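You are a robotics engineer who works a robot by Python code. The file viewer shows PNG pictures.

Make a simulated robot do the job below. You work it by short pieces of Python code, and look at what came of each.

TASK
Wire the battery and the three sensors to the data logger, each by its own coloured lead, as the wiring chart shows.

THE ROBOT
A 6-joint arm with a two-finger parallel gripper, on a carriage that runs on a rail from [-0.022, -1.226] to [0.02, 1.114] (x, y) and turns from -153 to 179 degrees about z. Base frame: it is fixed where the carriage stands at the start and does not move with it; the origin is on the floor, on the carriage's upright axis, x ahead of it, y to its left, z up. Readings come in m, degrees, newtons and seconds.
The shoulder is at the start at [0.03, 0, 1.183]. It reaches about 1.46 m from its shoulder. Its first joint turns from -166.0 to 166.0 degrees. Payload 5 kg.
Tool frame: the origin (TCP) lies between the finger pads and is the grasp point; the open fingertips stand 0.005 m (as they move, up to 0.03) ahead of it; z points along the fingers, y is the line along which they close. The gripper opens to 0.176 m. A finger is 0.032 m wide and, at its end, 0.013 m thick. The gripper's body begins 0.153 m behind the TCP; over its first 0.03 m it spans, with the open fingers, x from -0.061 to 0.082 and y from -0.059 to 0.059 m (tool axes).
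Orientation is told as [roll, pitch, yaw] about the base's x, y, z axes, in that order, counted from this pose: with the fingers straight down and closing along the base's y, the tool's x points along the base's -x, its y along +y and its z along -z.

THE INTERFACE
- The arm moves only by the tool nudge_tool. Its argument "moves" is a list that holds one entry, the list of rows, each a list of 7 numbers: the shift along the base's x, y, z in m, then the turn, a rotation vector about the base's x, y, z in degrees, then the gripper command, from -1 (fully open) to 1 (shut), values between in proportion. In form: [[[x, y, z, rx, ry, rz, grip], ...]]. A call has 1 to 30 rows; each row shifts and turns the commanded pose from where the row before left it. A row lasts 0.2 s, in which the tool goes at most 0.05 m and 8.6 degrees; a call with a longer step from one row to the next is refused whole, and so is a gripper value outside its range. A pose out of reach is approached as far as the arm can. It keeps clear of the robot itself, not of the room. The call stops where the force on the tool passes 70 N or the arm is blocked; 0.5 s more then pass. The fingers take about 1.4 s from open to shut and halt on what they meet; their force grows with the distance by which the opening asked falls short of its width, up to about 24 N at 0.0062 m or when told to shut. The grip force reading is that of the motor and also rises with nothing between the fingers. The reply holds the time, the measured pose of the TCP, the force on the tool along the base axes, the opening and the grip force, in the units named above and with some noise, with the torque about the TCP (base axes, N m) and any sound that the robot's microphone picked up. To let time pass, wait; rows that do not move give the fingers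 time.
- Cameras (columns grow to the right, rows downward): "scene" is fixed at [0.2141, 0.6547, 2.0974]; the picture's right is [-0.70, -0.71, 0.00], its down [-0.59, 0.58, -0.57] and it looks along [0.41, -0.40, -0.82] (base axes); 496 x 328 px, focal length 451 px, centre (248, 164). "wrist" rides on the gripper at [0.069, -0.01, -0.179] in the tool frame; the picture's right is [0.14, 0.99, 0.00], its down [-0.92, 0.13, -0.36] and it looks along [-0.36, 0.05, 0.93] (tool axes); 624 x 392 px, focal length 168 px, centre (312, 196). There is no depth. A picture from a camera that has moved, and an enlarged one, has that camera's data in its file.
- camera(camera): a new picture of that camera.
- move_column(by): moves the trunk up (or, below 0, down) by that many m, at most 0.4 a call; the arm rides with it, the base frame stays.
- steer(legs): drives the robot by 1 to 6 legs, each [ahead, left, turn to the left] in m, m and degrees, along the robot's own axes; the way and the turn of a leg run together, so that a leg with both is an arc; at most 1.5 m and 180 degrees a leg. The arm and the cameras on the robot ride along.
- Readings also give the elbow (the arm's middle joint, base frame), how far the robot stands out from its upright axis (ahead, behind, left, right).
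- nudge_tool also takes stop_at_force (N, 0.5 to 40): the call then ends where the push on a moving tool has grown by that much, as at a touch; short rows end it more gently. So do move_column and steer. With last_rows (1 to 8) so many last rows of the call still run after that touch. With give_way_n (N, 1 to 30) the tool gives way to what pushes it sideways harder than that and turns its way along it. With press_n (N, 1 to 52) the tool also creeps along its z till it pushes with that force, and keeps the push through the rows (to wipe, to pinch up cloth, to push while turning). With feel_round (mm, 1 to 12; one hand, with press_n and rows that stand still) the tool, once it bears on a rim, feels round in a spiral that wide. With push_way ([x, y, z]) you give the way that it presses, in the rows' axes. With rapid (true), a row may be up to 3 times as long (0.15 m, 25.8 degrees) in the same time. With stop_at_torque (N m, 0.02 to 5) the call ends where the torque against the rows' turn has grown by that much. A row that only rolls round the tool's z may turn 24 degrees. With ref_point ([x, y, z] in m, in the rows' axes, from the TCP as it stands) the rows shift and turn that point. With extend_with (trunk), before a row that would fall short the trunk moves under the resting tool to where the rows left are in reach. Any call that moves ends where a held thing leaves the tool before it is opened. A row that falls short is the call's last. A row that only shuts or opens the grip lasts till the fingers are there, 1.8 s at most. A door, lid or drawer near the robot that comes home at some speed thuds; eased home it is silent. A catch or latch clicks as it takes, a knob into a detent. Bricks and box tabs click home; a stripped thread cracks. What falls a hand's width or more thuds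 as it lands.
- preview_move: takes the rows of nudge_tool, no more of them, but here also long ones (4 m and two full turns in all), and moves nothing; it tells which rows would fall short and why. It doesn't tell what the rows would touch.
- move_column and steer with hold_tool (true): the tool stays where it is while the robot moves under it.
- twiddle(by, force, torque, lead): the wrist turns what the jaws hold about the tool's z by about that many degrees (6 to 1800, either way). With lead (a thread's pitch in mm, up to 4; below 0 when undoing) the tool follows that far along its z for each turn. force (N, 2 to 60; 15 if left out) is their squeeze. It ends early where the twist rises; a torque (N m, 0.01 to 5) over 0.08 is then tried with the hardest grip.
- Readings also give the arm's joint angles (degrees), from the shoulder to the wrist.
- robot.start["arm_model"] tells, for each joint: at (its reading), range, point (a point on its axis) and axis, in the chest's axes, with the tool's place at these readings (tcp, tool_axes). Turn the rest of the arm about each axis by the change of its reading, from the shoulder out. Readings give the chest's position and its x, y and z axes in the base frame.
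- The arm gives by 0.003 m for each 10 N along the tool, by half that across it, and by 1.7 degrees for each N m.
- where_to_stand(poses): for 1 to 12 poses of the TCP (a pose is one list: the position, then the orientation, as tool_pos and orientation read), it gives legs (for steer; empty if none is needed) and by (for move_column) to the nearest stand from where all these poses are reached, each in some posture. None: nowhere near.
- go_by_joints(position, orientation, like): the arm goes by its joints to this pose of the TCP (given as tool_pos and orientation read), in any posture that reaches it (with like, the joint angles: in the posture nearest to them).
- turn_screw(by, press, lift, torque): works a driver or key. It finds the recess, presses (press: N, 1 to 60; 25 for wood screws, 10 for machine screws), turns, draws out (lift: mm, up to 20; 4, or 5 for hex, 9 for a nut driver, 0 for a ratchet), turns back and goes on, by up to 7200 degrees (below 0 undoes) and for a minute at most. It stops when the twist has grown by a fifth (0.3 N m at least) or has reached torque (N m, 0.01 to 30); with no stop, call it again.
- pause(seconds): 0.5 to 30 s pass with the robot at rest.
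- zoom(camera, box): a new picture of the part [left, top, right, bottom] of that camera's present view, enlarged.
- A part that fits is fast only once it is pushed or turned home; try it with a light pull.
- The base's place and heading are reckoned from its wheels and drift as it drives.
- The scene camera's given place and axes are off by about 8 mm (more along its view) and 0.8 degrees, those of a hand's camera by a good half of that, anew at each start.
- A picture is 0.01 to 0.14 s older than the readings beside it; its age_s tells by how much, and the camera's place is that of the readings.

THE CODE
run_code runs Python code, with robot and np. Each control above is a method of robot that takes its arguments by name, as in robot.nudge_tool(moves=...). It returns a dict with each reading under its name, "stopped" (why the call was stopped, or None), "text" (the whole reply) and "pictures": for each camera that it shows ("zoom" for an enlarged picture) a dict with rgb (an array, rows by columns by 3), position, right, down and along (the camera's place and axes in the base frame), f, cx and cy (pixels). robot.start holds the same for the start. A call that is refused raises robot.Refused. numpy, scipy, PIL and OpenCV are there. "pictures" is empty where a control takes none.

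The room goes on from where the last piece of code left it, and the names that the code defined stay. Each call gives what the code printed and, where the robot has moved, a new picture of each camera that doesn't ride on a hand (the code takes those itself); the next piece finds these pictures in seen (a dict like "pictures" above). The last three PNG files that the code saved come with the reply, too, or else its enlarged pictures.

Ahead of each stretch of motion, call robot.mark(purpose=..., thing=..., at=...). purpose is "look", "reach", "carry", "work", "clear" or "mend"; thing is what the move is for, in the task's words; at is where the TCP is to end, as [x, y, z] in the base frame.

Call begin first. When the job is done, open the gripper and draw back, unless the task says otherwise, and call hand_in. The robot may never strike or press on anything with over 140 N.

Request:
begin()

```text
The code runs in /workdir/runs/start0.
time: 0.0
tool_pos: [0.5924, -0.4169, 1.1552]
orientation: [0.0, -0.1, -0.1]
ft_force: [-0.2, 0.8, 0.0]
ft_torque: [0.01, 0.02, 0.03]
grip_width: 0.1759
grasp_force: 0.1
joint angles: [36.6, 24.5, 0.0, 105.2, 0.0, 50.3, -36.6]
elbow: [0.2793, -0.1852, 1.7552]
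trunk travel left (down, up): [-0.15, 0.2]
robot x, y, heading: [0.0026, 0.0024, 0.1]
stands out: [0.664, 0.247, 1.346, 1.458]
chest position: [-0.0006, -0.0001, 1.1834]
chest axes: [[1.0, 0.0, 0.0], [0.0, 1.0, 0.0], [0.0, 0.0, 1.0]]
at 0 s; pictures: scene
```

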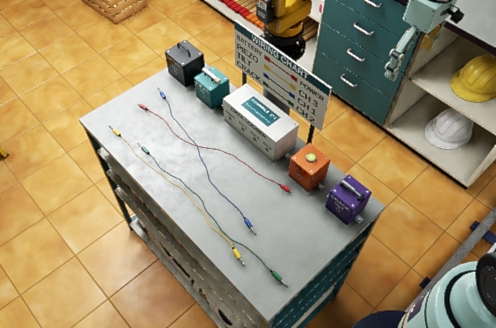

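```python
import json
from PIL import Image
print({k:v for k,v in robot.start.items() if k not in('pictures',)})
def save(p,name,scale=1):
    im=Image.fromarray(np.asarray(p['rgb']).astype(np.uint8))
    if scale!=1: im=im.resize((int(im.width*scale),int(im.height*scale)),Image.LANCZOS)
    im.save(name)
z1=robot.zoom(camera='scene',box=[225,15,345,135])
p=z1['pictures']['zoom']; print(p['rgb'].shape,{k:v for k,v in p.items() if k!='rgb'})
save(p,'chart.png',2)
z2=robot.zoom(camera='scene',box=[150,30,310,170]); save(z2['pictures']['zoom'],'b1.png',2)
z3=robot.zoom(camera='scene',box=[260,120,390,240]); save(z3['pictures']['zoom'],'b2.png',2)
```

```text
{'stopped': None, 'text': 'time: 0.0\ntool_pos: [0.5924, -0.4169, 1.1552]\norientation: [0.0, -0.1, -0.1]\nft_force: [-0.2, 0.8, 0.0]\nft_torque: [0.01, 0.02, 0.03]\ngrip_width: 0.1759\ngrasp_force: 0.1\njoint angles: [36.6, 24.5, 0.0, 105.2, 0.0, 50.3, -36.6]\nelbow: [0.2793, -0.1852, 1.7552]\ntrunk travel left (down, up): [-0.15, 0.2]\nrobot x, y, heading: [0.0026, 0.0024, 0.1]\nstands out: [0.664, 0.247, 1.346, 1.458]\nchest position: [-0.0006, -0.0001, 1.1834]\nchest axes: [[1.0, 0.0, 0.0], [0.0, 1.0, 0.0], [0.0, 0.0, 1.0]]', 'time': 0.0, 'tool_pos': [0.5924, -0.4169, 1.1552], 'orientation': [0.0, -0.1, -0.1], 'ft_force': [-0.2, 0.8, 0.0], 'ft_torque': [0.01, 0.02, 0.03], 'grip_width': 0.1759, 'grasp_force': 0.1, 'joint angles': [36.6, 24.5, 0.0, 105.2, 0.0, 50.3, -36.6], 'elbow': [0.2793, -0.1852, 1.7552], 'trunk travel left (down, up)': [-0.15, 0.2], 'robot x, y, heading': [0.0026, 0.0024, 0.1], 'stands out': [0.664, 0.247, 1.346, 1.458], 'chest position': [-0.0006, -0.0001, 1.1834], 'chest axes': [[1.0, 0.0, 0.0], [0.0, 1.0, 0.0], [0.0, 0.0, 1.0]], 'arm_model': {'at': [36.59, 24.48, 0.0, 105.23, -0.01, 50.29, -36.59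], 'range': [[-164.0, 164.0], [-84.0, 118.0], [0.0, 0.0], [2.0, 147.0], [-164.0, 164.0], [-115.0, 115.0], [-172.0, 172.0]], 'point': [[0.03, 0.0, -0.178], [0.03, 0.0, 0.0], [0.0948, -0.0481, 0.1774], [0.279, -0.1849, 0.5726], [0.3951, -0.271, 0.511], [0.5926, -0.4177, 0.3067], [0.5926, -0.4177, 0.2367]], 'axis': [[0.0, 0.0, -1.0], [0.5961, 0.8029, 0.0], [0.0, 0.0, 0.0], [0.5961, 0.8029, 0.0], [0.6177, -0.4586, -0.6389], [0.5961, 0.8029, -0.0001], [0.0, -0.0001, -1.0]], 'slides': [False, False, False, False, False, False, False], 'tcp': [0.5926, -0.4178, -0.0263], 'tool_axes': [[-1.0, -0.0001, 0.0], [-0.0001, 1.0, -0.0001], [0.0, -0.0001, -1.0]]}}
(328, 496, 3) {'position': array([0.2141, 0.6547, 2.0974]), 'right': array([-0.6994, -0.7147,  0.    ]), 'down': array([-0.5884,  0.5758, -0.5677]), 'along': array([ 0.4057, -0.397 , -0.8233]), 'f': 1231.6, 'cx': 146.9, 'cy': 407.3, 'age_s': 0.032}
at 0 s; pictures: chart.png, b1.png, b2.png
```

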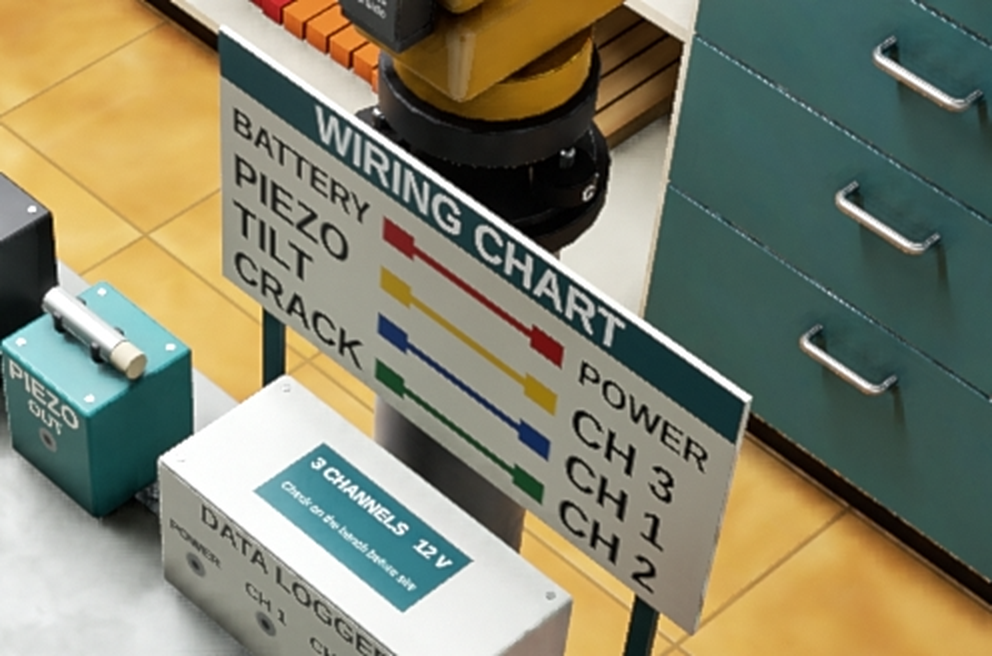

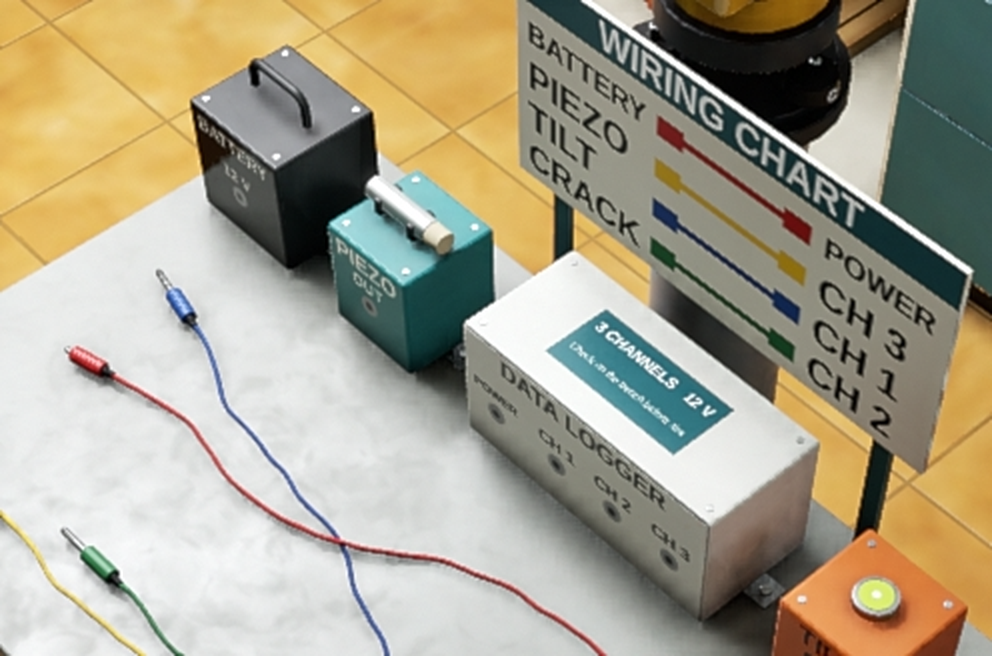

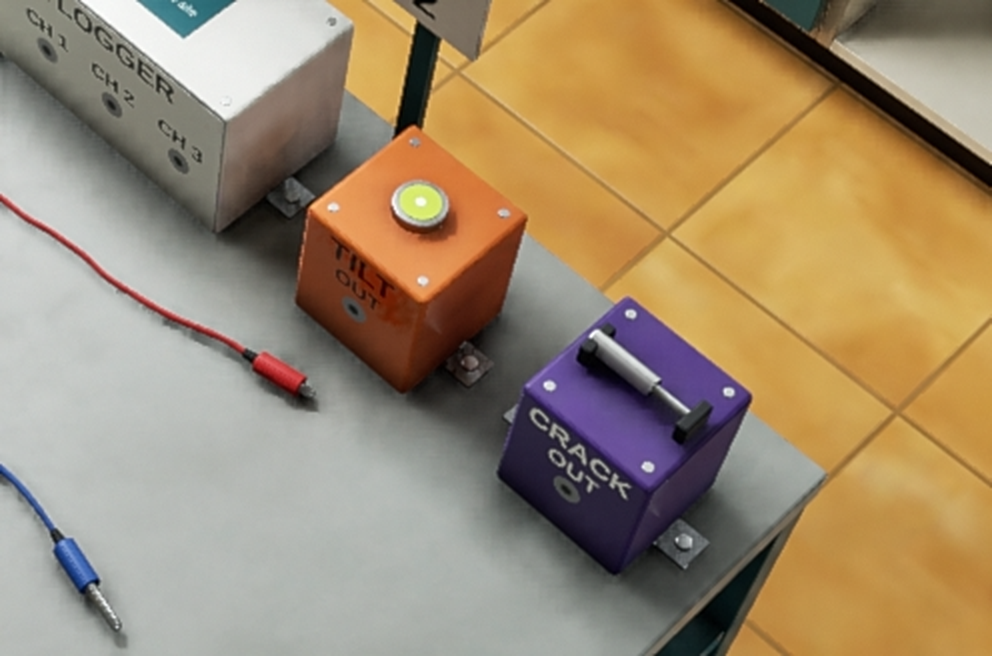

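```python
z=robot.zoom(camera='scene',box=[90,75,200,175]); save(z['pictures']['zoom'],'l1.png',2)
z=robot.zoom(camera='scene',box=[190,170,310,300]); save(z['pictures']['zoom'],'l2.png',2)
w=robot.camera(camera='wrist'); p=w['pictures']['wrist']; print({k:v for k,v in p.items() if k!='rgb'}); save(p,'w.png',2)
```

```text
{'position': array([ 0.5234, -0.4268,  1.3352]), 'right': array([-1.374e-01,  9.905e-01,  4.000e-04]), 'down': array([0.9232, 0.1278, 0.3626]), 'along': array([ 0.3591,  0.0502, -0.9319]), 'f': 167.7, 'cx': 312.0, 'cy': 196.0, 'age_s': 0.037}
at 0 s; pictures: l1.png, l2.png, w.png
```

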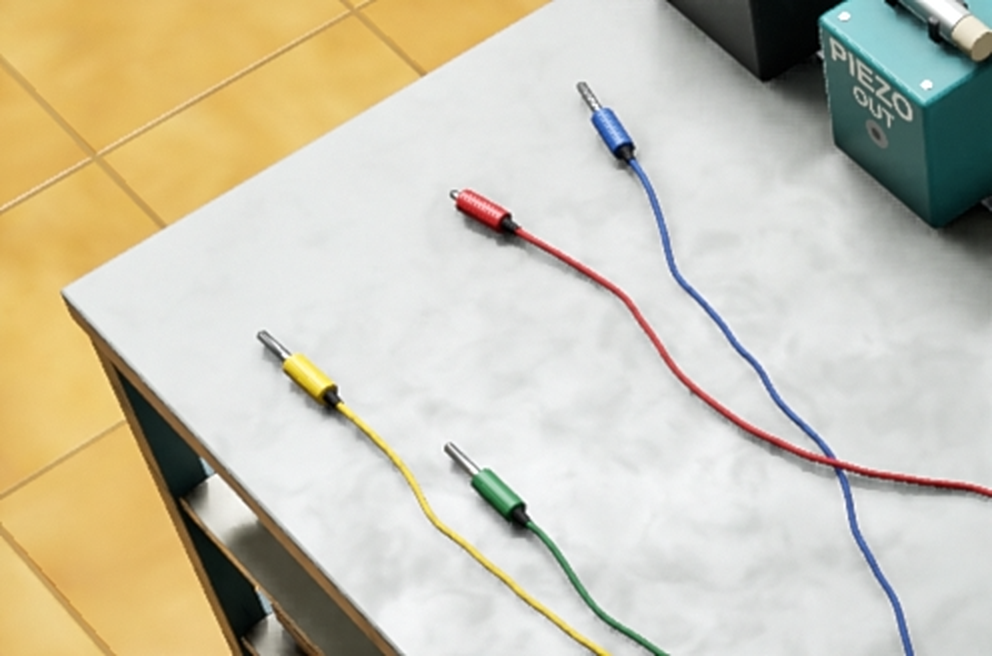

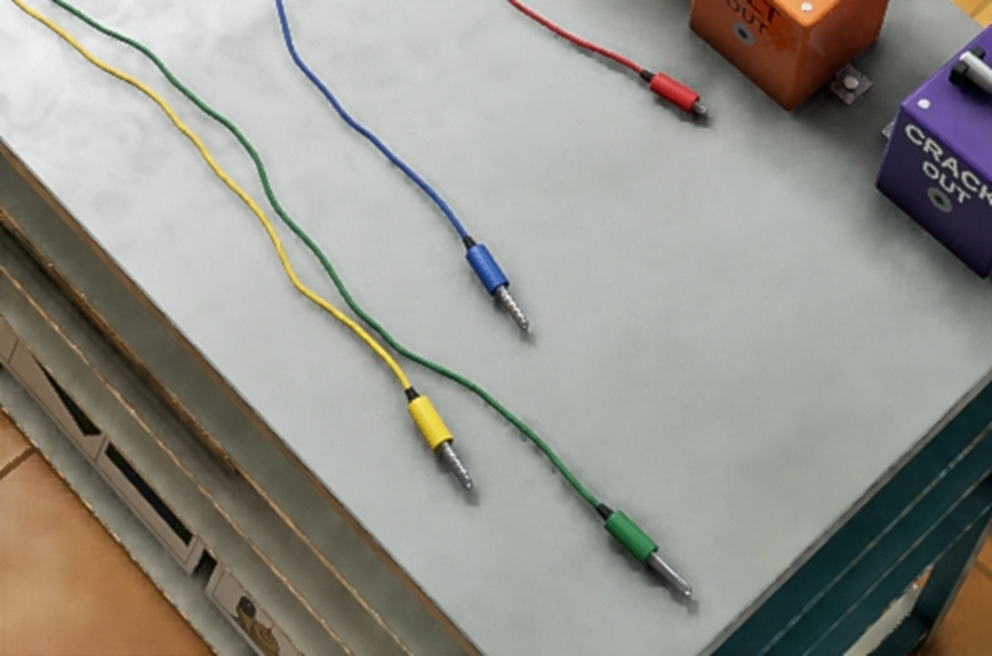

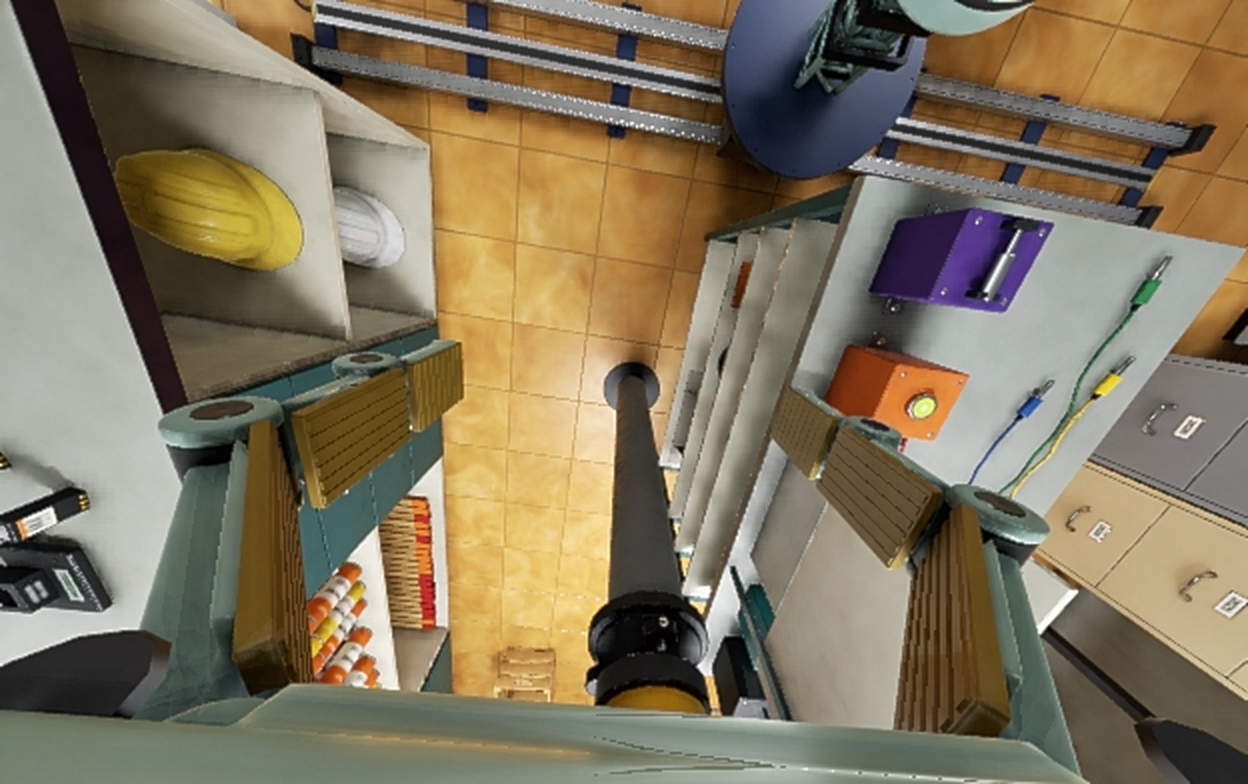

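```python
def ray(p,u,v):
    d=np.asarray(p['along'])+np.asarray(p['right'])*(u-p['cx'])/p['f']+np.asarray(p['down'])*(v-p['cy'])/p['f']
    return np.asarray(p['position'],float),d/np.linalg.norm(d)
def onz(p,u,v,z):
    o,d=ray(p,u,v); return o+d*(z-o[2])/d[2]
def onplane(p,u,v,pt,n):
    o,d=ray(p,u,v); n=np.asarray(n,float); return o+d*np.dot(np.asarray(pt)-o,n)/np.dot(d,n)
def tri(rays):
    A=np.zeros((3,3));b=np.zeros(3)
    for o,d in rays:
        M=np.eye(3)-np.outer(d,d);A+=M;b+=M@o
    X=np.linalg.solve(A,b)
    return X,[float(np.linalg.norm((np.eye(3)-np.outer(d,d))@(X-o))) for o,d in rays]
def proj(p,X):
    r=np.asarray(X)-np.asarray(p['position']);z=r@np.asarray(p['along'])
    return np.array([p['cx']+p['f']*(r@np.asarray(p['right']))/z,p['cy']+p['f']*(r@np.asarray(p['down']))/z])
np.set_printoptions(precision=4,suppress=True)
w0=p
S_l2=z['pictures']['zoom']; S_b2=z3['pictures']['zoom']; S_b1=z2['pictures']['zoom']
S_l1=robot.zoom(camera='scene',box=[90,75,200,175])['pictures']['zoom']
S0=robot.start['pictures']['scene']
W0z=robot.zoom(camera='wrist',box=[410,80,624,260])['pictures']['zoom']; save(W0z,'wz.png',2)
print(W0z['rgb'].shape)
```

```text
(392, 624, 3)
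at 0 s; pictures: wz.png
```

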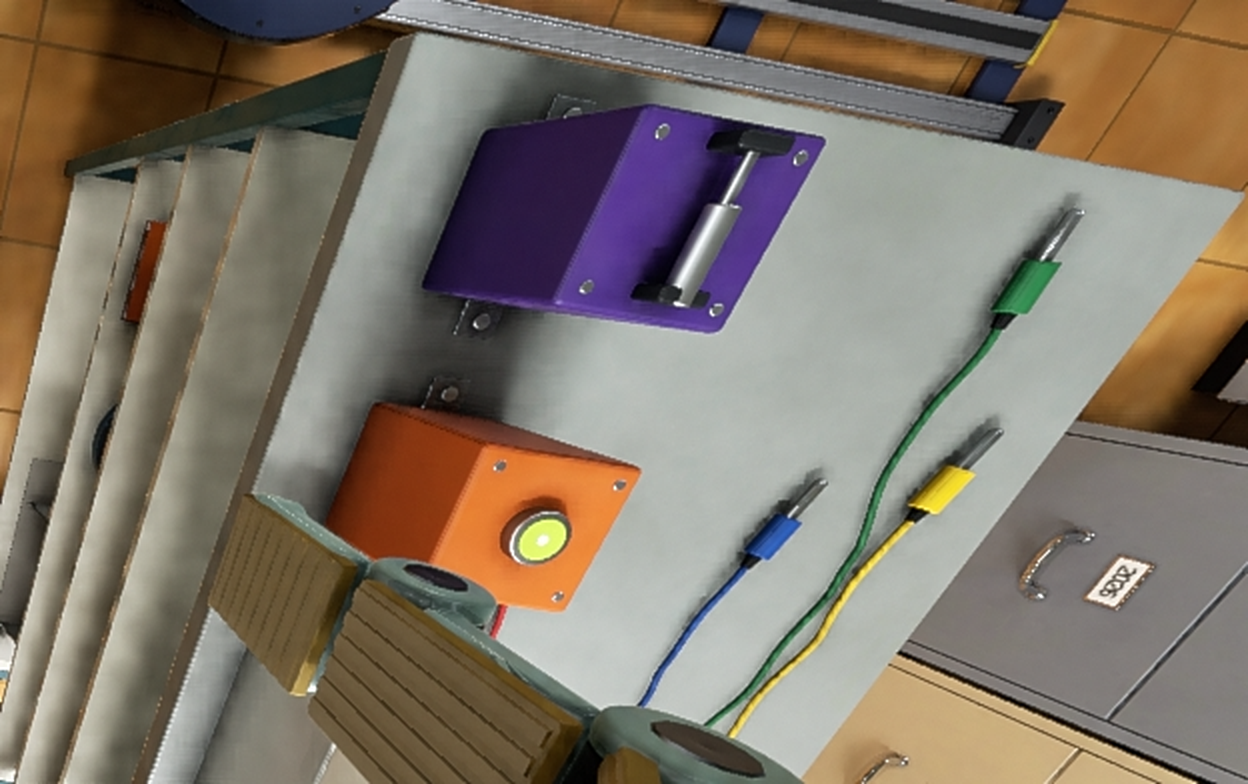

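```python
pairs={'p_b+':(S_b2,(630,314),(586,287)),'p_b-':(S_b2,(728,392),(661,131)),'p_f+':(S_b2,(549,386),(716,310)),'p_f-':(S_b2,(648,467),(800,158)),
'o_b-':(S_b2,(503,213),(499,466)),'o_f-':(S_b2,(423,281),(620,486)),'o_f+':(S_b2,(333,207),(557,597)),'bub':(S_b2,(420,201),(544,540)),
'gtip':(S_l2,(690,594),(1078,211)),'ytip':(S_l2,(470,487),(1001,431)),'btip':(S_l2,(527,329),(825,481)),'corner':(S_b2,(826,475),(412,34)),
'gback':(S_l2,(600,508),(999,327)),'yback':(S_l2,(409,389),(912,519)),'bback':(S_l2,(467,238),(746,566)),'bolt':(S_b2,(684,541),(574,112)),'bolt2':(S_b2,(470,364),(449,394))}
for k,(S,a,b) in pairs.items():
    X,e=tri([ray(S,a[0]/2,a[1]/2),ray(W0z,b[0]/2,b[1]/2)]);print(k,X,np.round(e,4))
```

```text
p_b+ [ 0.5159 -0.0784  0.9603] [0.0101 0.0101]
p_b- [ 0.4472 -0.0779  0.961 ] [0.0111 0.0111]
p_f+ [ 0.5173 -0.0098  0.9615] [0.01 0.01]
p_f- [ 0.4487 -0.0094  0.9621] [0.0107 0.0107]
o_b- [ 0.6096 -0.0795  0.9593] [0.0091 0.0091]
o_f- [ 0.6105 -0.011   0.9615] [0.0086 0.0086]
o_f+ [ 0.6799 -0.0123  0.9606] [0.0081 0.0081]
bub [ 0.6444 -0.0455  0.9694] [0.0086 0.0086]
gtip [0.4312 0.2729 0.87  ] [0.0104 0.0104]
ytip [0.56   0.3183 0.8716] [0.01 0.01]
btip [0.6078 0.2261 0.8702] [0.0093 0.0093]
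corner [ 0.3965 -0.1437  0.854 ] [0.0119 0.0119]
gback [0.4996 0.2734 0.87  ] [0.0109 0.0109]
yback [0.6268 0.3024 0.8709] [0.0108 0.0108]
bback [0.6755 0.2099 0.8697] [0.0098 0.0098]
bolt [ 0.4243 -0.0437  0.8657] [0.0126 0.0126]
bolt2 [ 0.5871 -0.0453  0.8626] [0.0095 0.0095]
at 0 s; pictures: none, as the robot has not moved
```

```python
# correct the scene camera by a small rotation so that it agrees with the (closer) hand view
from scipy.optimize import least_squares
from scipy.spatial.transform import Rotation as Rot
def adj(p,x):
    R=Rot.from_rotvec(x[:3]).as_matrix();q=dict(p)
    for k in('right','down','along'): q[k]=R@np.asarray(p[k])
    q['position']=np.asarray(p['position'])+x[3:6];return q
def res(x):
    r=[]
    for k,(S,a,b) in pairs.items():
        o1,d1=ray(adj(S,x[:6]),a[0]/2,a[1]/2);o2,d2=ray(adj(W0z,x[6:]),b[0]/2,b[1]/2)
        n=np.cross(d1,d2);n/=np.linalg.norm(n);r.append(n@(o1-o2)/0.001)
    r+=list(x[:3]/np.radians(0.5))+list(x[3:6]/0.006)+list(x[6:9]/np.radians(0.3))+list(x[9:]/0.003)
    return r
sol=least_squares(res,np.zeros(12));xs=sol.x[:6];xw=sol.x[6:]
print(np.degrees(xs[:3]),xs[3:],np.degrees(xw[:3]),xw[3:],np.round(sol.fun,1))
for k,(S,a,b) in pairs.items():
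    X,e=tri([ray(adj(S,xs),a[0]/2,a[1]/2),ray(adj(W0z,xw),b[0]/2,b[1]/2)]);print(k,X,np.round(e,4))
zp=0.868
pl={'blue_far':(S_l1,(583,85),(599,111),(625,150)),'red_far':(S_l1,(451,193),(461,199),(507,222)),'yel_far':(S_l1,(261,334),(289,361),(329,394)),'grn_far':(S_l1,(448,446),(478,477),(518,513)),
'red_near':(S_l2,(706,110),(695,102),(654,81)),'blue_near':(S_l2,(527,329),(498,287),(475,250)),'yel_near':(S_l2,(470,487),(443,442),(417,400)),'grn_near':(S_l2,(690,594),(649,552),(612,519))}
for k,(S,*pts) in pl.items():
    P=[onz(adj(S,xs),u/2,v/2,zp) for u,v in pts];d=P[0]-P[2]
    print(k,*P,'ang',np.degrees(np.arctan2(d[1],d[0])).round(1),'pin',np.linalg.norm(P[0]-P[1]).round(4),'body',np.linalg.norm(P[2]-P[1]).round(4))
print('box bottom corners')
for k,S,u,v in [('bat',S_b1,288,268),('bat',S_b1,208,200),('pz',S_b1,411,371),('pz',S_b1,339,310),('lg',S_b1,472,425),('lg',S_b1,702,618),('tilt',S_b2,402,391),('tilt',S_b2,296,302),('cr',S_b2,617,575),('cr',S_b2,499,474)]:
    print(k,onz(adj(S,xs),u/2,v/2,0.861))
```

```text
[-0.5829  0.5318 -0.1618] [-0.0036 -0.0019  0.0005] [ 0.1241 -0.0793 -0.1356] [ 0.0009  0.0005 -0.0001] [ 0.   0.5  0.  -0.   0.2 -0.7 -0.1  0.3 -1.2 -0.6 -1.3 -0.7  0.5  1.9
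  0.6  1.9 -1.1 -1.2  1.1 -0.3 -0.6 -0.3  0.1  0.4 -0.3 -0.5  0.3  0.2
 -0. ]
p_b+ [ 0.5088 -0.0887  0.9699] [0. 0.]
p_b- [ 0.4409 -0.0873  0.9696] [0.0002 0.0002]
p_f+ [ 0.5104 -0.0207  0.97  ] [0. 0.]
p_f- [ 0.4425 -0.0194  0.9701] [0. 0.]
o_b- [ 0.6007 -0.0907  0.97  ] [0.0001 0.0001]
o_f- [ 0.602  -0.0229  0.9708] [0.0003 0.0003]
o_f+ [ 0.6699 -0.0246  0.9704] [0.0001 0.0001]
bub [ 0.635  -0.0573  0.9794] [0.0001 0.0001]
gtip [0.4252 0.2615 0.8772] [0.0006 0.0006]
ytip [0.5529 0.3053 0.8788] [0.0003 0.0003]
btip [0.5998 0.213  0.8783] [0.0007 0.0007]
corner [ 0.39   -0.1516  0.8646] [0.0004 0.0004]
gback [0.493  0.2612 0.8773] [0.0002 0.0002]
yback [0.6189 0.2889 0.8783] [0.001 0.001]
bback [0.6664 0.1964 0.8783] [0.0003 0.0003]
bolt [ 0.4177 -0.053   0.8755] [0.0009 0.0009]
bolt2 [ 0.5782 -0.0562  0.8745] [0.0006 0.0006]
blue_far [1.2832 0.0444 0.868 ] [1.2609 0.0504 0.868 ] [1.2273 0.0585 0.868 ] ang -14.2 pin 0.0231 body 0.0346
red_far [1.2685 0.148  0.868 ] [1.2611 0.1467 0.868 ] [1.23   0.1387 0.868 ] ang 13.6 pin 0.0075 body 0.0321
yel_far [1.2571 0.2815 0.868 ] [1.2315 0.2815 0.868 ] [1.1984 0.2793 0.868 ] ang 2.1 pin 0.0257 body 0.0331
grn_far [1.1273 0.255  0.868 ] [1.1004 0.256  0.868 ] [1.0677 0.2552 0.868 ] ang -0.2 pin 0.027 body 0.0327
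red_near [0.6306 0.0208 0.868 ] [0.6394 0.0214 0.868 ] [0.6681 0.0287 0.868 ] ang -168.2 pin 0.0089 body 0.0296
blue_near [0.6024 0.2093 0.868 ] [0.634  0.2022 0.868 ] [0.6614 0.1947 0.868 ] ang 166.1 pin 0.0324 body 0.0284
yel_near [0.5556 0.3022 0.868 ] [0.5859 0.2944 0.868 ] [0.6151 0.2872 0.868 ] ang 165.8 pin 0.0313 body 0.0301
grn_near [0.4262 0.2584 0.868 ] [0.4585 0.2572 0.868 ] [0.4862 0.2581 0.868 ] ang 179.7 pin 0.0323 body 0.0277
box bottom corners
bat [ 1.2213 -0.0356  0.861 ]
bat [ 1.3261 -0.0379  0.861 ]
pz [ 1.071  -0.0334  0.861 ]
pz [ 1.1582 -0.0352  0.861 ]
lg [ 0.9983 -0.0304  0.861 ]
lg [ 0.7528 -0.0267  0.861 ]
tilt [ 0.5974 -0.021   0.861 ]
tilt [ 0.6829 -0.0222  0.861 ]
cr [ 0.4342 -0.0169  0.861 ]
cr [ 0.5219 -0.0191  0.861 ]
at 0 s; pictures: none, as the robot has not moved
```

```python
zp=0.877
PL={}
for k,(S,*pts) in pl.items():
    P=[onz(adj(S,xs),u/2,v/2,zp) for u,v in pts];d=P[0]-P[2];PL[k]=P
    print(k,*P,'ang',np.degrees(np.arctan2(d[1],d[0])).round(1),'pin',np.linalg.norm(P[0]-P[1]).round(4),'body',np.linalg.norm(P[2]-P[1]).round(4))
C=[]
for k,S,u,v in [('bat',S_b1,288,268),('bat',S_b1,208,200),('pz',S_b1,411,371),('pz',S_b1,339,310),('lg',S_b1,472,425),('lg',S_b1,702,618),('tilt',S_b2,402,391),('tilt',S_b2,296,302),('cr',S_b2,617,575),('cr',S_b2,499,474)]:
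    C.append(onz(adj(S,xs),u/2,v/2,0.870));print(k,C[-1])
C=np.array(C);fit=np.polyfit(C[:,0],C[:,1],1);print(fit,np.degrees(fit[0]))
nf=np.array([-fit[0],1,0]);nf/=np.linalg.norm(nf);pf=np.array([0,fit[1],0])
SK={}
for k,S,u,v in [('bat',S_b1,240,197),('piezo',S_b1,369,306),('power',S_b1,496,413),('ch1',S_b1,556,464),('ch2',S_b1,612,511),('ch3',S_b1,669,559),('tilt',S_b2,353,309),('crack',S_b2,566,488)]:
    SK[k]=onplane(adj(S,xs),u/2,v/2,pf,nf);print(k,SK[k])
S_ch=z1['pictures']['zoom']
for yy in(-0.125,-0.145):
  print('chart',[onplane(adj(S_ch,xs),u/2,v/2,[0.9,yy,0],nf) for u,v in[(220,28),(750,398),(224,272),(695,632)]])
print('top',[onplane(adj(S_b1,xs),u/2,v/2,pf,nf) for u,v in[(191,100),(278,170),(329,225),(405,288),(465,322),(712,525)]])
```

```text
blue_far [1.2753 0.0488 0.877 ] [1.2532 0.0548 0.877 ] [1.2199 0.0628 0.877 ] ang -14.2 pin 0.0229 body 0.0343
red_far [1.2608 0.1517 0.877 ] [1.2534 0.1504 0.877 ] [1.2226 0.1425 0.877 ] ang 13.6 pin 0.0075 body 0.0319
yel_far [1.2494 0.2842 0.877 ] [1.224  0.2842 0.877 ] [1.1912 0.282  0.877 ] ang 2.1 pin 0.0255 body 0.0328
grn_far [1.1206 0.2579 0.877 ] [1.0939 0.2589 0.877 ] [1.0614 0.2582 0.877 ] ang -0.2 pin 0.0268 body 0.0324
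red_near [0.6275 0.0254 0.877 ] [0.6363 0.0261 0.877 ] [0.6648 0.0333 0.877 ] ang -168.2 pin 0.0088 body 0.0294
blue_near [0.5996 0.2125 0.877 ] [0.6309 0.2055 0.877 ] [0.6581 0.1981 0.877 ] ang 166.1 pin 0.0321 body 0.0282
yel_near [0.5531 0.3048 0.877 ] [0.5831 0.297  0.877 ] [0.6121 0.2899 0.877 ] ang 165.8 pin 0.031 body 0.0299
grn_near [0.4247 0.2613 0.877 ] [0.4567 0.2601 0.877 ] [0.4842 0.261  0.877 ] ang 179.7 pin 0.0321 body 0.0275
bat [ 1.2139 -0.0306  0.87  ]
bat [ 1.318  -0.0329  0.87  ]
pz [ 1.0648 -0.0284  0.87  ]
pz [ 1.1513 -0.0302  0.87  ]
lg [ 0.9925 -0.0254  0.87  ]
lg [ 0.7489 -0.0217  0.87  ]
tilt [ 0.5946 -0.0161  0.87  ]
tilt [ 0.6795 -0.0173  0.87  ]
cr [ 0.4326 -0.012   0.87  ]
cr [ 0.5196 -0.0142  0.87  ]
[-0.024  -0.0019] -1.3778381216616216
bat [ 1.2694 -0.0325  0.9074]
piezo [ 1.11   -0.0286  0.9074]
power [ 0.9647 -0.0251  0.9078]
ch1 [ 0.8997 -0.0236  0.9074]
ch2 [ 0.841  -0.0222  0.9078]
ch3 [ 0.7831 -0.0208  0.908 ]
tilt [ 0.6392 -0.0173  0.9069]
crack [ 0.4787 -0.0134  0.9078]
chart [array([ 1.0459, -0.1285,  1.2144]), array([ 0.6568, -0.1192,  1.2176]), array([ 1.0452, -0.1285,  1.0329]), array([ 0.6568, -0.1192,  1.034 ])]
chart [array([ 1.0679, -0.149 ,  1.1912]), array([ 0.6685, -0.1394,  1.1945]), array([ 1.0671, -0.149 ,  1.005 ]), array([ 0.6685, -0.1394,  1.0061])]
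top [array([ 1.3179, -0.0336,  0.9754]), array([ 1.2094, -0.031 ,  0.9777]), array([ 1.1507, -0.0296,  0.9631]), array([ 1.063 , -0.0275,  0.9633]), array([ 0.9957, -0.0259,  0.9805]), array([ 0.7474, -0.0199,  0.9816])]
at 0 s; pictures: none, as the robot has not moved
```

```python
a=robot.zoom(camera='scene',box=[220,95,290,160])['pictures']['zoom'];save(a,'a.png',2)
a=robot.zoom(camera='scene',box=[350,0,496,110])['pictures']['zoom'];save(a,'b.png',2)
a=robot.zoom(camera='scene',box=[160,45,230,110])['pictures']['zoom'];save(a,'c.png',2)
```

```text
at 0 s; pictures: a.png, b.png, c.png
```

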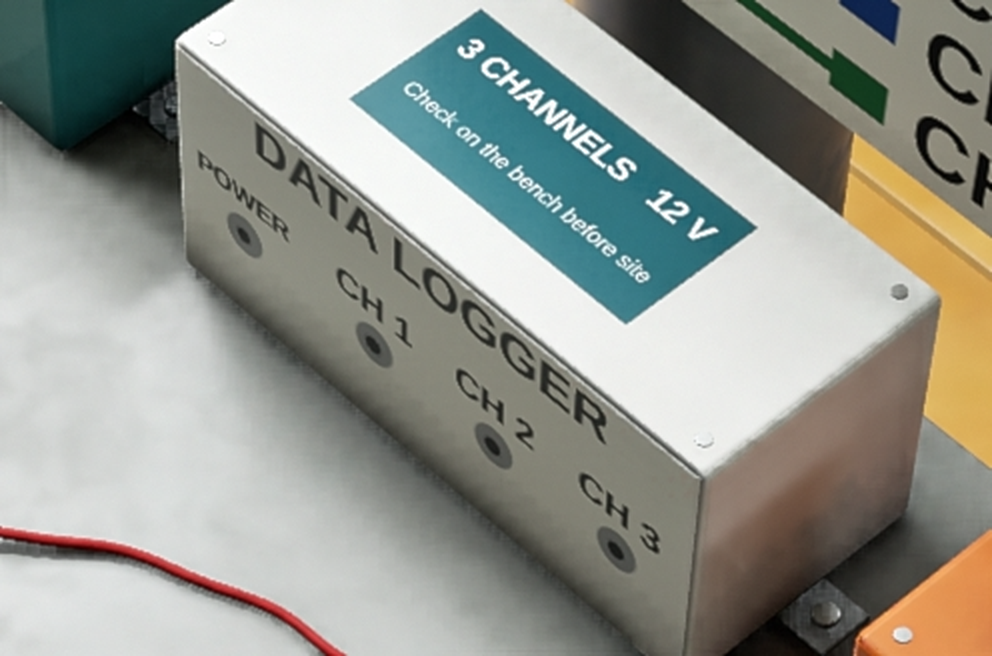

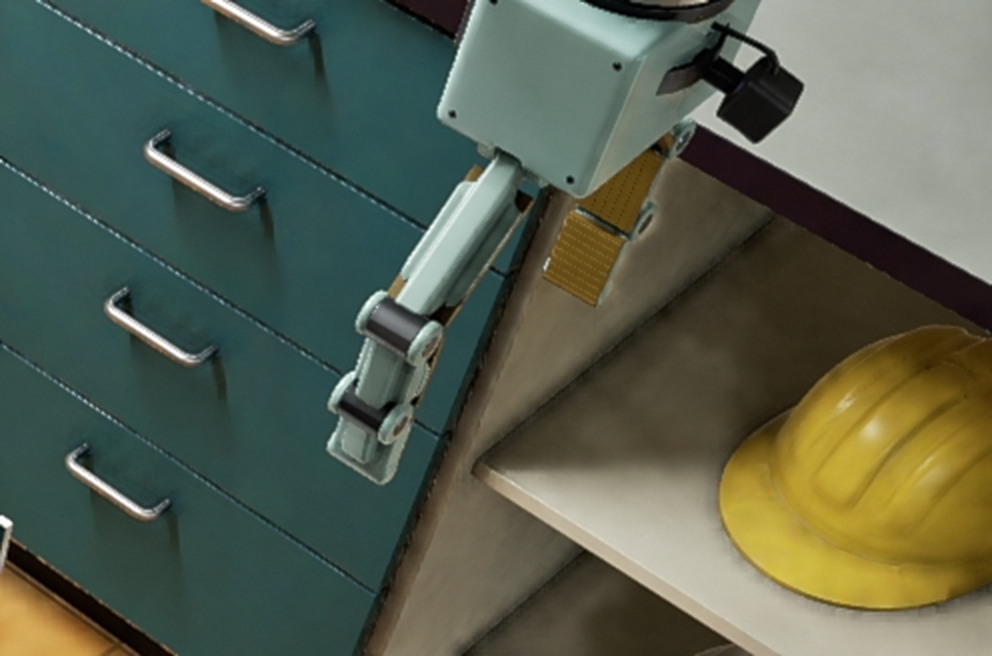

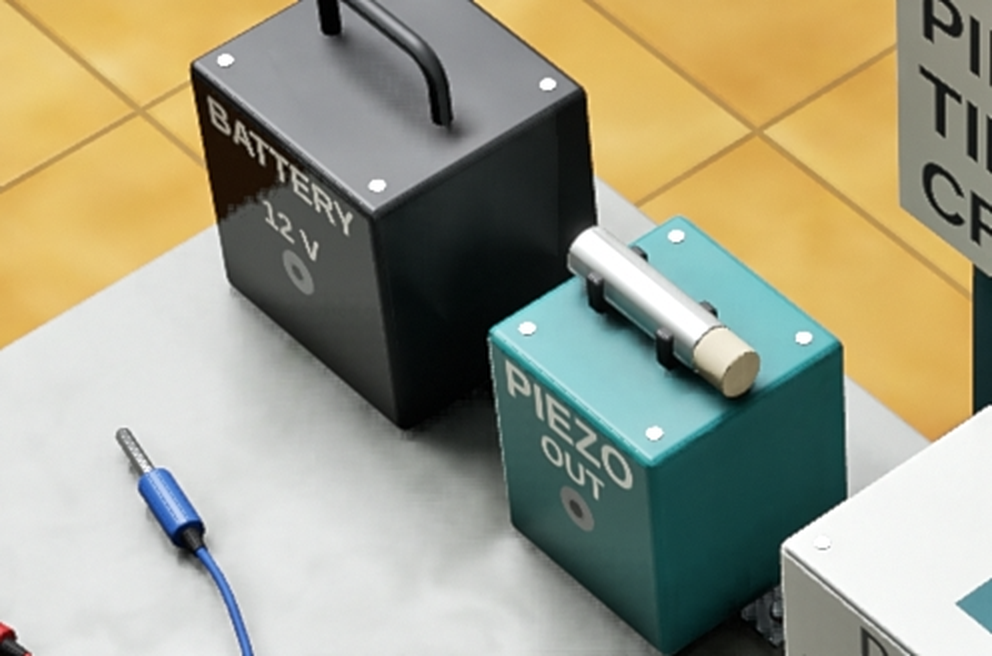

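```python
print('pole foot',onz(w0,316,193,0.0), 'head',onz(w0,324,322,1.0),onz(w0,324,340,1.05))
from scipy.spatial.transform import Slerp
from scipy.interpolate import CubicSpline, PchipInterpolator
R0=np.diag([-1.,1,-1])
def Rof(o): return Rot.from_euler('xyz',o,degrees=True).as_matrix()@R0
def rpy(R): return Rot.from_matrix(R@R0.T).as_euler('xyz',degrees=True)
def Rg(yaw,tilt,roll=0):
    # pin along heading yaw on the tool's -x side, fingers leaning toward the pin by tilt, rolled about the pin
    return (Rot.from_euler('z',yaw,degrees=True)*Rot.from_euler('x',roll,degrees=True)*Rot.from_euler('y',-tilt,degrees=True)).as_matrix()@R0
def G(w): return float(np.clip(1-2*w/0.176,-1,1))
ST={'r':robot.start,'g':-1.0}
def pose(r=None):
    r=r or ST['r']; return np.array(r['tool_pos'],float),Rof(r['orientation'])
def plan(wps,g1=None,vmax=0.04,wmax=7.0,start=None,gspan=(0,0.7),nmin=3):
    # wps: list of (pos,R); a smooth path with eased ends
    p0,Ra=start or pose()
    P=[p0]+[np.asarray(w[0],float) for w in wps];Rs=[Ra]+[w[1] for w in wps]
    d=[max(np.linalg.norm(P[i+1]-P[i])/vmax,np.degrees(Rot.from_matrix(Rs[i+1]@Rs[i].T).magnitude())/wmax,1e-3) for i in range(len(P)-1)]
    s=np.r_[0,np.cumsum(d)]
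    sp=PchipInterpolator(s,np.array(P)) if len(P)>2 else (lambda t:P[0]+np.outer(t,P[1]-P[0])/s[-1])
    sl=Slerp(s,Rot.from_matrix(np.array(Rs)))
    n=max(nmin,int(np.ceil(s[-1]))+2)
    while True:
        v=np.minimum(1,np.minimum(np.arange(n)+0.8,n-np.arange(n)-0.4)/2.4);t=np.r_[0,np.cumsum(v)];t=np.clip(t/t[-1]*s[-1],0,s[-1])
        pp=sp(t);rr=sl(t);dp=np.diff(pp,axis=0);dr=np.degrees((rr[1:]*rr[:-1].inv()).as_rotvec())
        if np.linalg.norm(dp,axis=1).max()<0.049 and np.linalg.norm(dr,axis=1).max()<8.4:break
        n+=1
    g0=ST['g'];g1=g0 if g1 is None else g1
    f=np.clip(((np.arange(n)+1)/n-gspan[0])/(gspan[1]-gspan[0]),0,1)
    return [[*map(float,dp[i]),*map(float,dr[i]),float(g0+(g1-g0)*f[i])] for i in range(n)]
def show(r):
    print('t',r['time'],'pos',r['tool_pos'],'ori',r['orientation'],'F',r['ft_force'],'T',r['ft_torque'],'w',r['grip_width'],'gf',r['grasp_force'],'J',r['joint angles'],'stop',r['stopped'])
    known=('time','tool_pos','orientation','ft_','grip_width','grasp_force','joint angles','elbow','trunk travel','robot x','stands out','chest')
    ex=[l for l in r['text'].split('\n') if not l.startswith(known)]
    if ex: print('  >>',ex)
def run(rows,**kw):
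    for i in range(0,len(rows),30):
        r=robot.nudge_tool(moves=[rows[i:i+30]],**kw);ST['r']=r;ST['g']=rows[i:i+30][-1][6];show(r)
        if r['stopped']:break
    return r
def prev(rows):
    for i in range(0,len(rows),30): print(robot.preview_move(moves=[rows[i:i+30]])['text'])
wp1=[([0.565,-0.15,1.16],Rg(0,0)),([0.62,0.09,1.13],Rg(-3,3)),([0.86,0.14,1.05],Rg(-8,12))]
rows=plan(wp1,G(0.04));print(len(rows));prev(rows)
def rel(pa,Ra,pb,Rb,g=0.5): return [*map(float,np.asarray(pb)-pa),*map(float,np.degrees(Rot.from_matrix(Rb@Ra.T).as_rotvec())),g]
def chain(poses):
    p,R=pose();rows=[]
    for q,Q in poses: rows.append(rel(p,R,q,Q));p,R=np.asarray(q,float),Q
    print(robot.preview_move(moves=[rows])['text'])
chain(wp1+[([1.20,0.067,0.97],Rg(-14,20)),([1.227,0.061,0.905],Rg(-14,20)),([1.21,0.08,0.97],Rg(-20,20)),([0.9,0.08,0.94],Rg(-90,20)),([1.228,0.144,0.905],Rg(14,20)),([1.256,0.08,0.94],Rg(-90,20,28)),([1.256,0.0,0.93],Rg(-90,20,28))])
print(Rg(-90,20,28))
```

```text
pole foot [ 1.0062 -0.325   0.    ] head [ 1.0535 -0.3164  1.    ] [ 1.0483 -0.3207  1.05  ]
22
every row is in reach
every row is in reach
[[ 0.1606  0.8829  0.4412]
 [ 0.9397  0.     -0.342 ]
 [-0.302   0.4695 -0.8297]]
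at 0 s; pictures: scene
```

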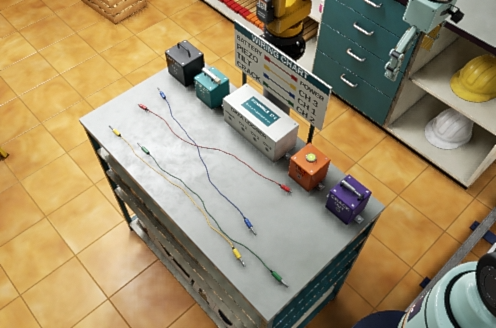

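```python
def zs(u,v,w=84,cam='scene'):
    W,H=(496,328) if cam=='scene' else (624,392)
    h=w*H/W;l=min(max(u-w/2,0),W-w);t=min(max(v-h/2,0),H-h)
    return robot.zoom(camera=cam,box=[float(l),float(t),float(l+w),float(t+h)])['pictures']['zoom']
SZ0={}
for k,X in list(SK.items())+[(k,v[1]) for k,v in PL.items()]:
    u,v=proj(adj(S0,xs),X);SZ0[k]=zs(u,v)
robot.mark(purpose='reach',thing='blue lead, far plug',at=[1.227,0.061,0.905])
r=run(rows)
V={}
def wpic(name):
    r=robot.camera(camera='wrist');p=r['pictures']['wrist'];p['tp']=np.array(r.get('tool_pos',ST['r']['tool_pos']));p['tR']=Rof(r.get('orientation',ST['r']['orientation']));V[name]=p;return p
p=wpic('v1');save(p,'w.png',2)
```

```text
t 4.9 pos [0.8608, 0.142, 1.0524] ori [-0.1, -11.5, -8.1] F [0.9, 0.2, 0.5] T [0.02, -0.03, -0.01] w 0.0402 gf 0.2 J [-11.2, 36.0, 0.0, 99.4, -6.9, 33.9, 24.5] stop None
  >> ["joints allow a turn about the tool's z of: [140.0, -190.0]"]
at 5 s; pictures: scene, w.png
```

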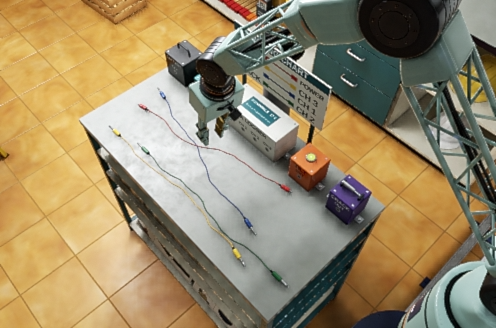

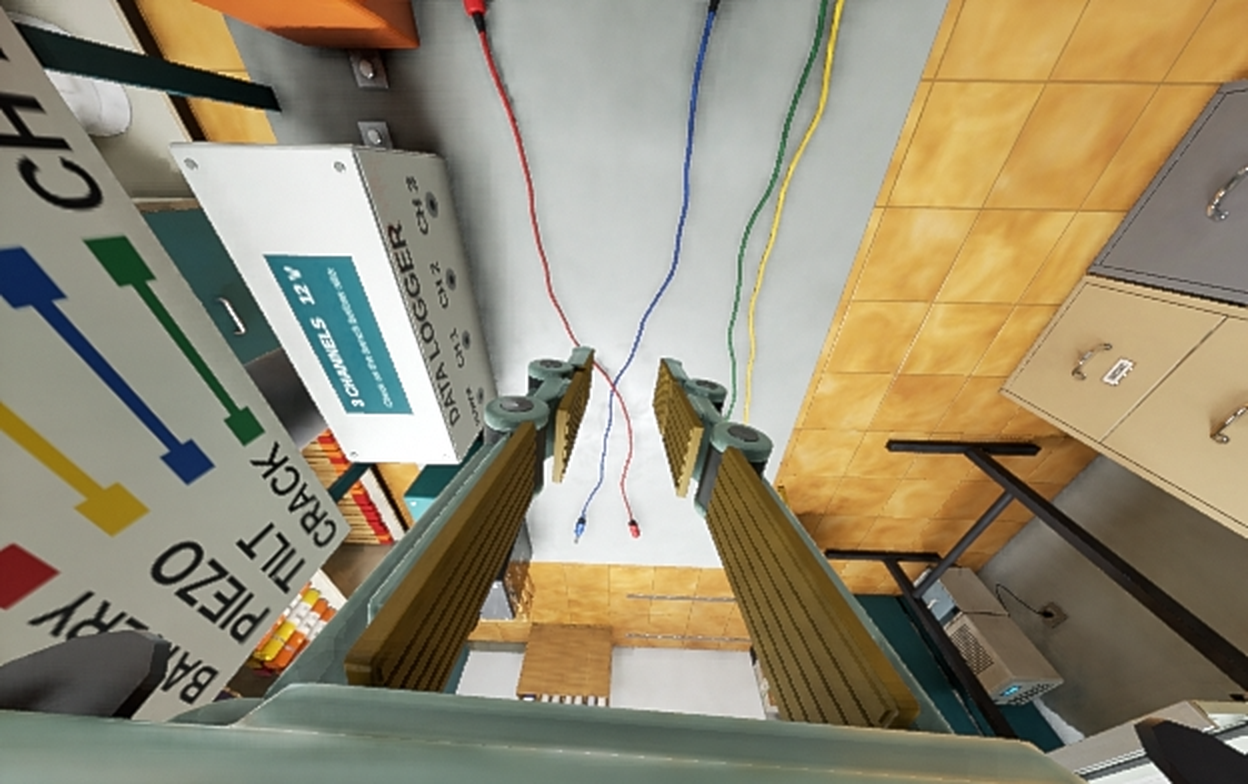

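```python
def wz(name,u,v,w=104,fn=None):
    p=zs(u,v,w,'wrist');p['tp'],p['tR']=pose();V[name]=p
    if fn: save(p,fn,2)
    return p
wz('v1a',220,150,220,'a.png');wz('v1f',314,200,110,'b.png')
print(robot.camera(camera='wrist').keys())
u,v=proj(adj(S0,xs),[0.86,0.14,1.06]);V['s1f']=zs(u,v);save(V['s1f'],'c.png',2)
```

```text
dict_keys(['stopped', 'text', 'taken', 'pictures'])
at 5 s; pictures: a.png, b.png, c.png
```

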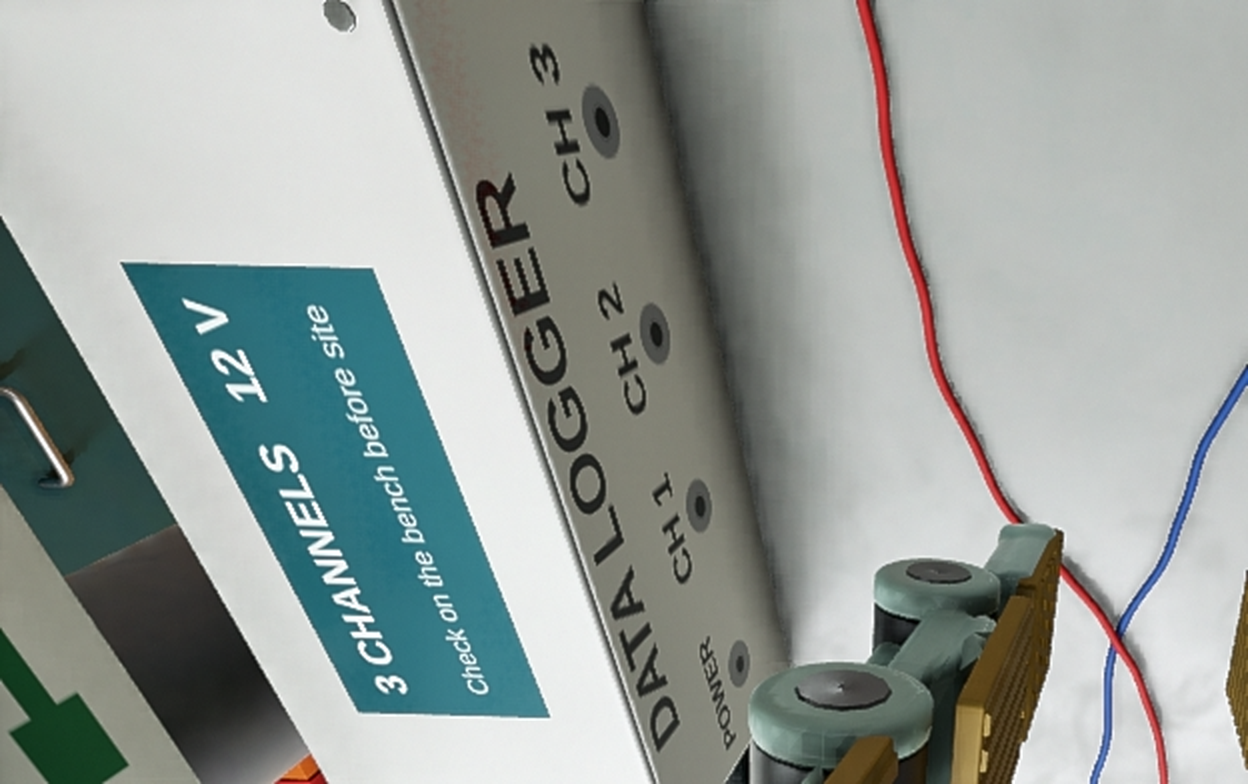

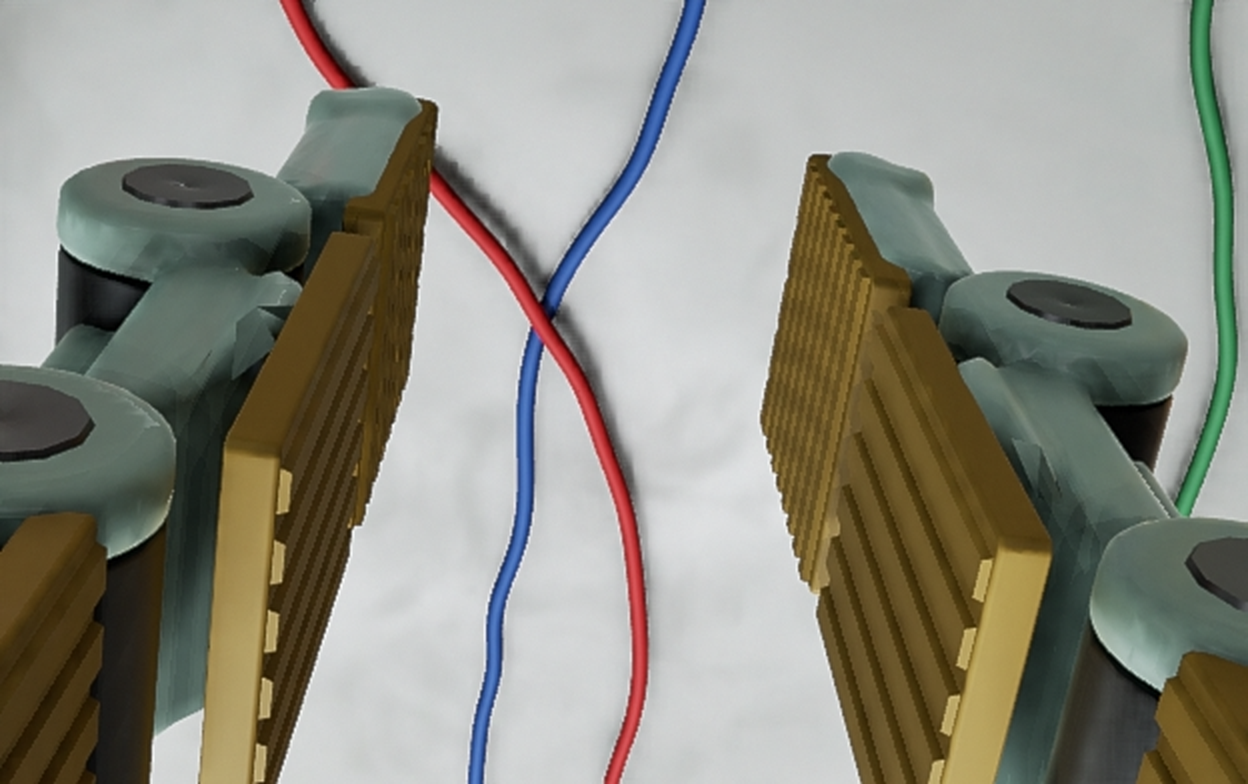

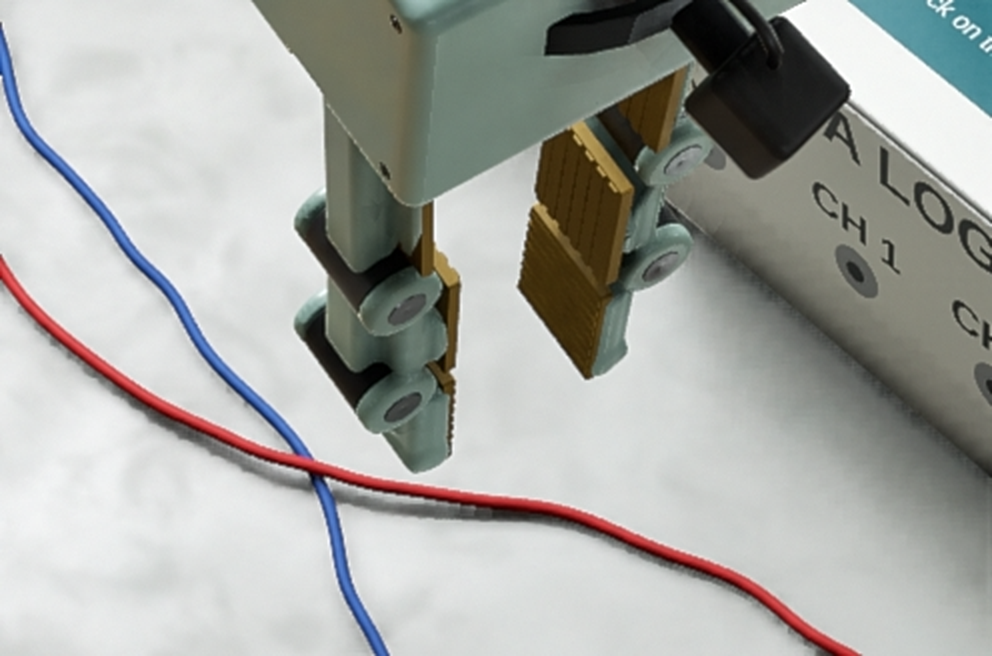

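```python
def intool(p):
    q=dict(p);R=p['tR'];q['position']=R.T@(np.asarray(p['position'])-p['tp'])
    for k in('right','down','along'):q[k]=R.T@np.asarray(p[k])
    return q
q=intool(V['v1f']);print({k:v for k,v in q.items() if k not in('rgb',)})
for nm,(u,v) in dict(tipp=(809,158),tipm=(761,422),upp=(873,282),upm=(815,592)).items():
    print('R',nm,onplane(q,u/2,v/2,[0,0.0201,0],[0,1,0]),onplane(q,u/2,v/2,[0.016 if nm[-1]=='p' else -0.016,0,0],[1,0,0]))
for nm,(u,v) in dict(tipp=(438,104),tipm=(407,385),upp=(385,212),upm=(360,525)).items():
    print('L',nm,onplane(q,u/2,v/2,[0,-0.0201,0],[0,1,0]),onplane(q,u/2,v/2,[0.016 if nm[-1]=='p' else -0.016,0,0],[1,0,0]))
for k,(u,v),(a,b) in [('ch3',(602,122),(669,559)),('ch2',(656,334),(612,511)),('ch1',(700,506),(556,464)),('power',(739,664),(496,413))]:
    print(k,tri([ray(V['v1a'],u/2,v/2),ray(adj(S_b1,xs),a/2,b/2)]),onplane(V['v1a'],u/2,v/2,pf,nf))
```

```text
{'position': array([ 0.0709, -0.0097, -0.1786]), 'right': array([ 0.1402,  0.9901, -0.0005]), 'down': array([-0.9227,  0.1305, -0.3626]), 'along': array([-0.359 ,  0.0513,  0.9319]), 'f': 950.0, 'cx': 300.7, 'cy': 173.3, 'age_s': 0.037, 'tp': array([0.8608, 0.142 , 1.0524]), 'tR': array([[-0.9701,  0.1412,  0.1971],
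       [ 0.1381,  0.99  , -0.0298],
       [-0.1994, -0.0017, -0.9799]])}
R tipp [0.0196 0.0201 0.0184] [0.016  0.0222 0.0323]
R tipm [-0.011   0.0201  0.0173] [-0.016   0.0219  0.0292]
R upp [ 0.0223  0.0201 -0.0292] [ 0.016   0.0239 -0.01  ]
R upm [-0.0059  0.0201 -0.0315] [-0.016   0.024  -0.0122]
L tipp [ 0.0189 -0.0201  0.0223] [ 0.016  -0.0207  0.0336]
L tipm [-0.0149 -0.0201  0.0239] [-0.016  -0.0202  0.0265]
L upp [ 0.0255 -0.0201 -0.0381] [ 0.016  -0.0223 -0.0087]
L upm [-0.0063 -0.0201 -0.0289] [-0.016  -0.0214 -0.0102]
ch3 (array([ 0.7722, -0.0065,  0.93  ]), [0.001560243556891829, 0.0015602435568918239]) [ 0.774  -0.0205  0.9006]
ch2 (array([ 0.8255, -0.0041,  0.9365]), [0.0015351798917462574, 0.0015351798917462107]) [ 0.8346 -0.022   0.9002]
ch1 (array([0.8671, 0.0098, 0.9634]), [0.001324152492034752, 0.0013241524920346334]) [ 0.8955 -0.0235  0.8998]
power (array([ 1.0024, -0.0582,  0.8451]), [0.0025663526306571177, 0.0025663526306572387]) [ 0.9636 -0.0251  0.9003]
at 5 s; pictures: none, as the robot has not moved
```

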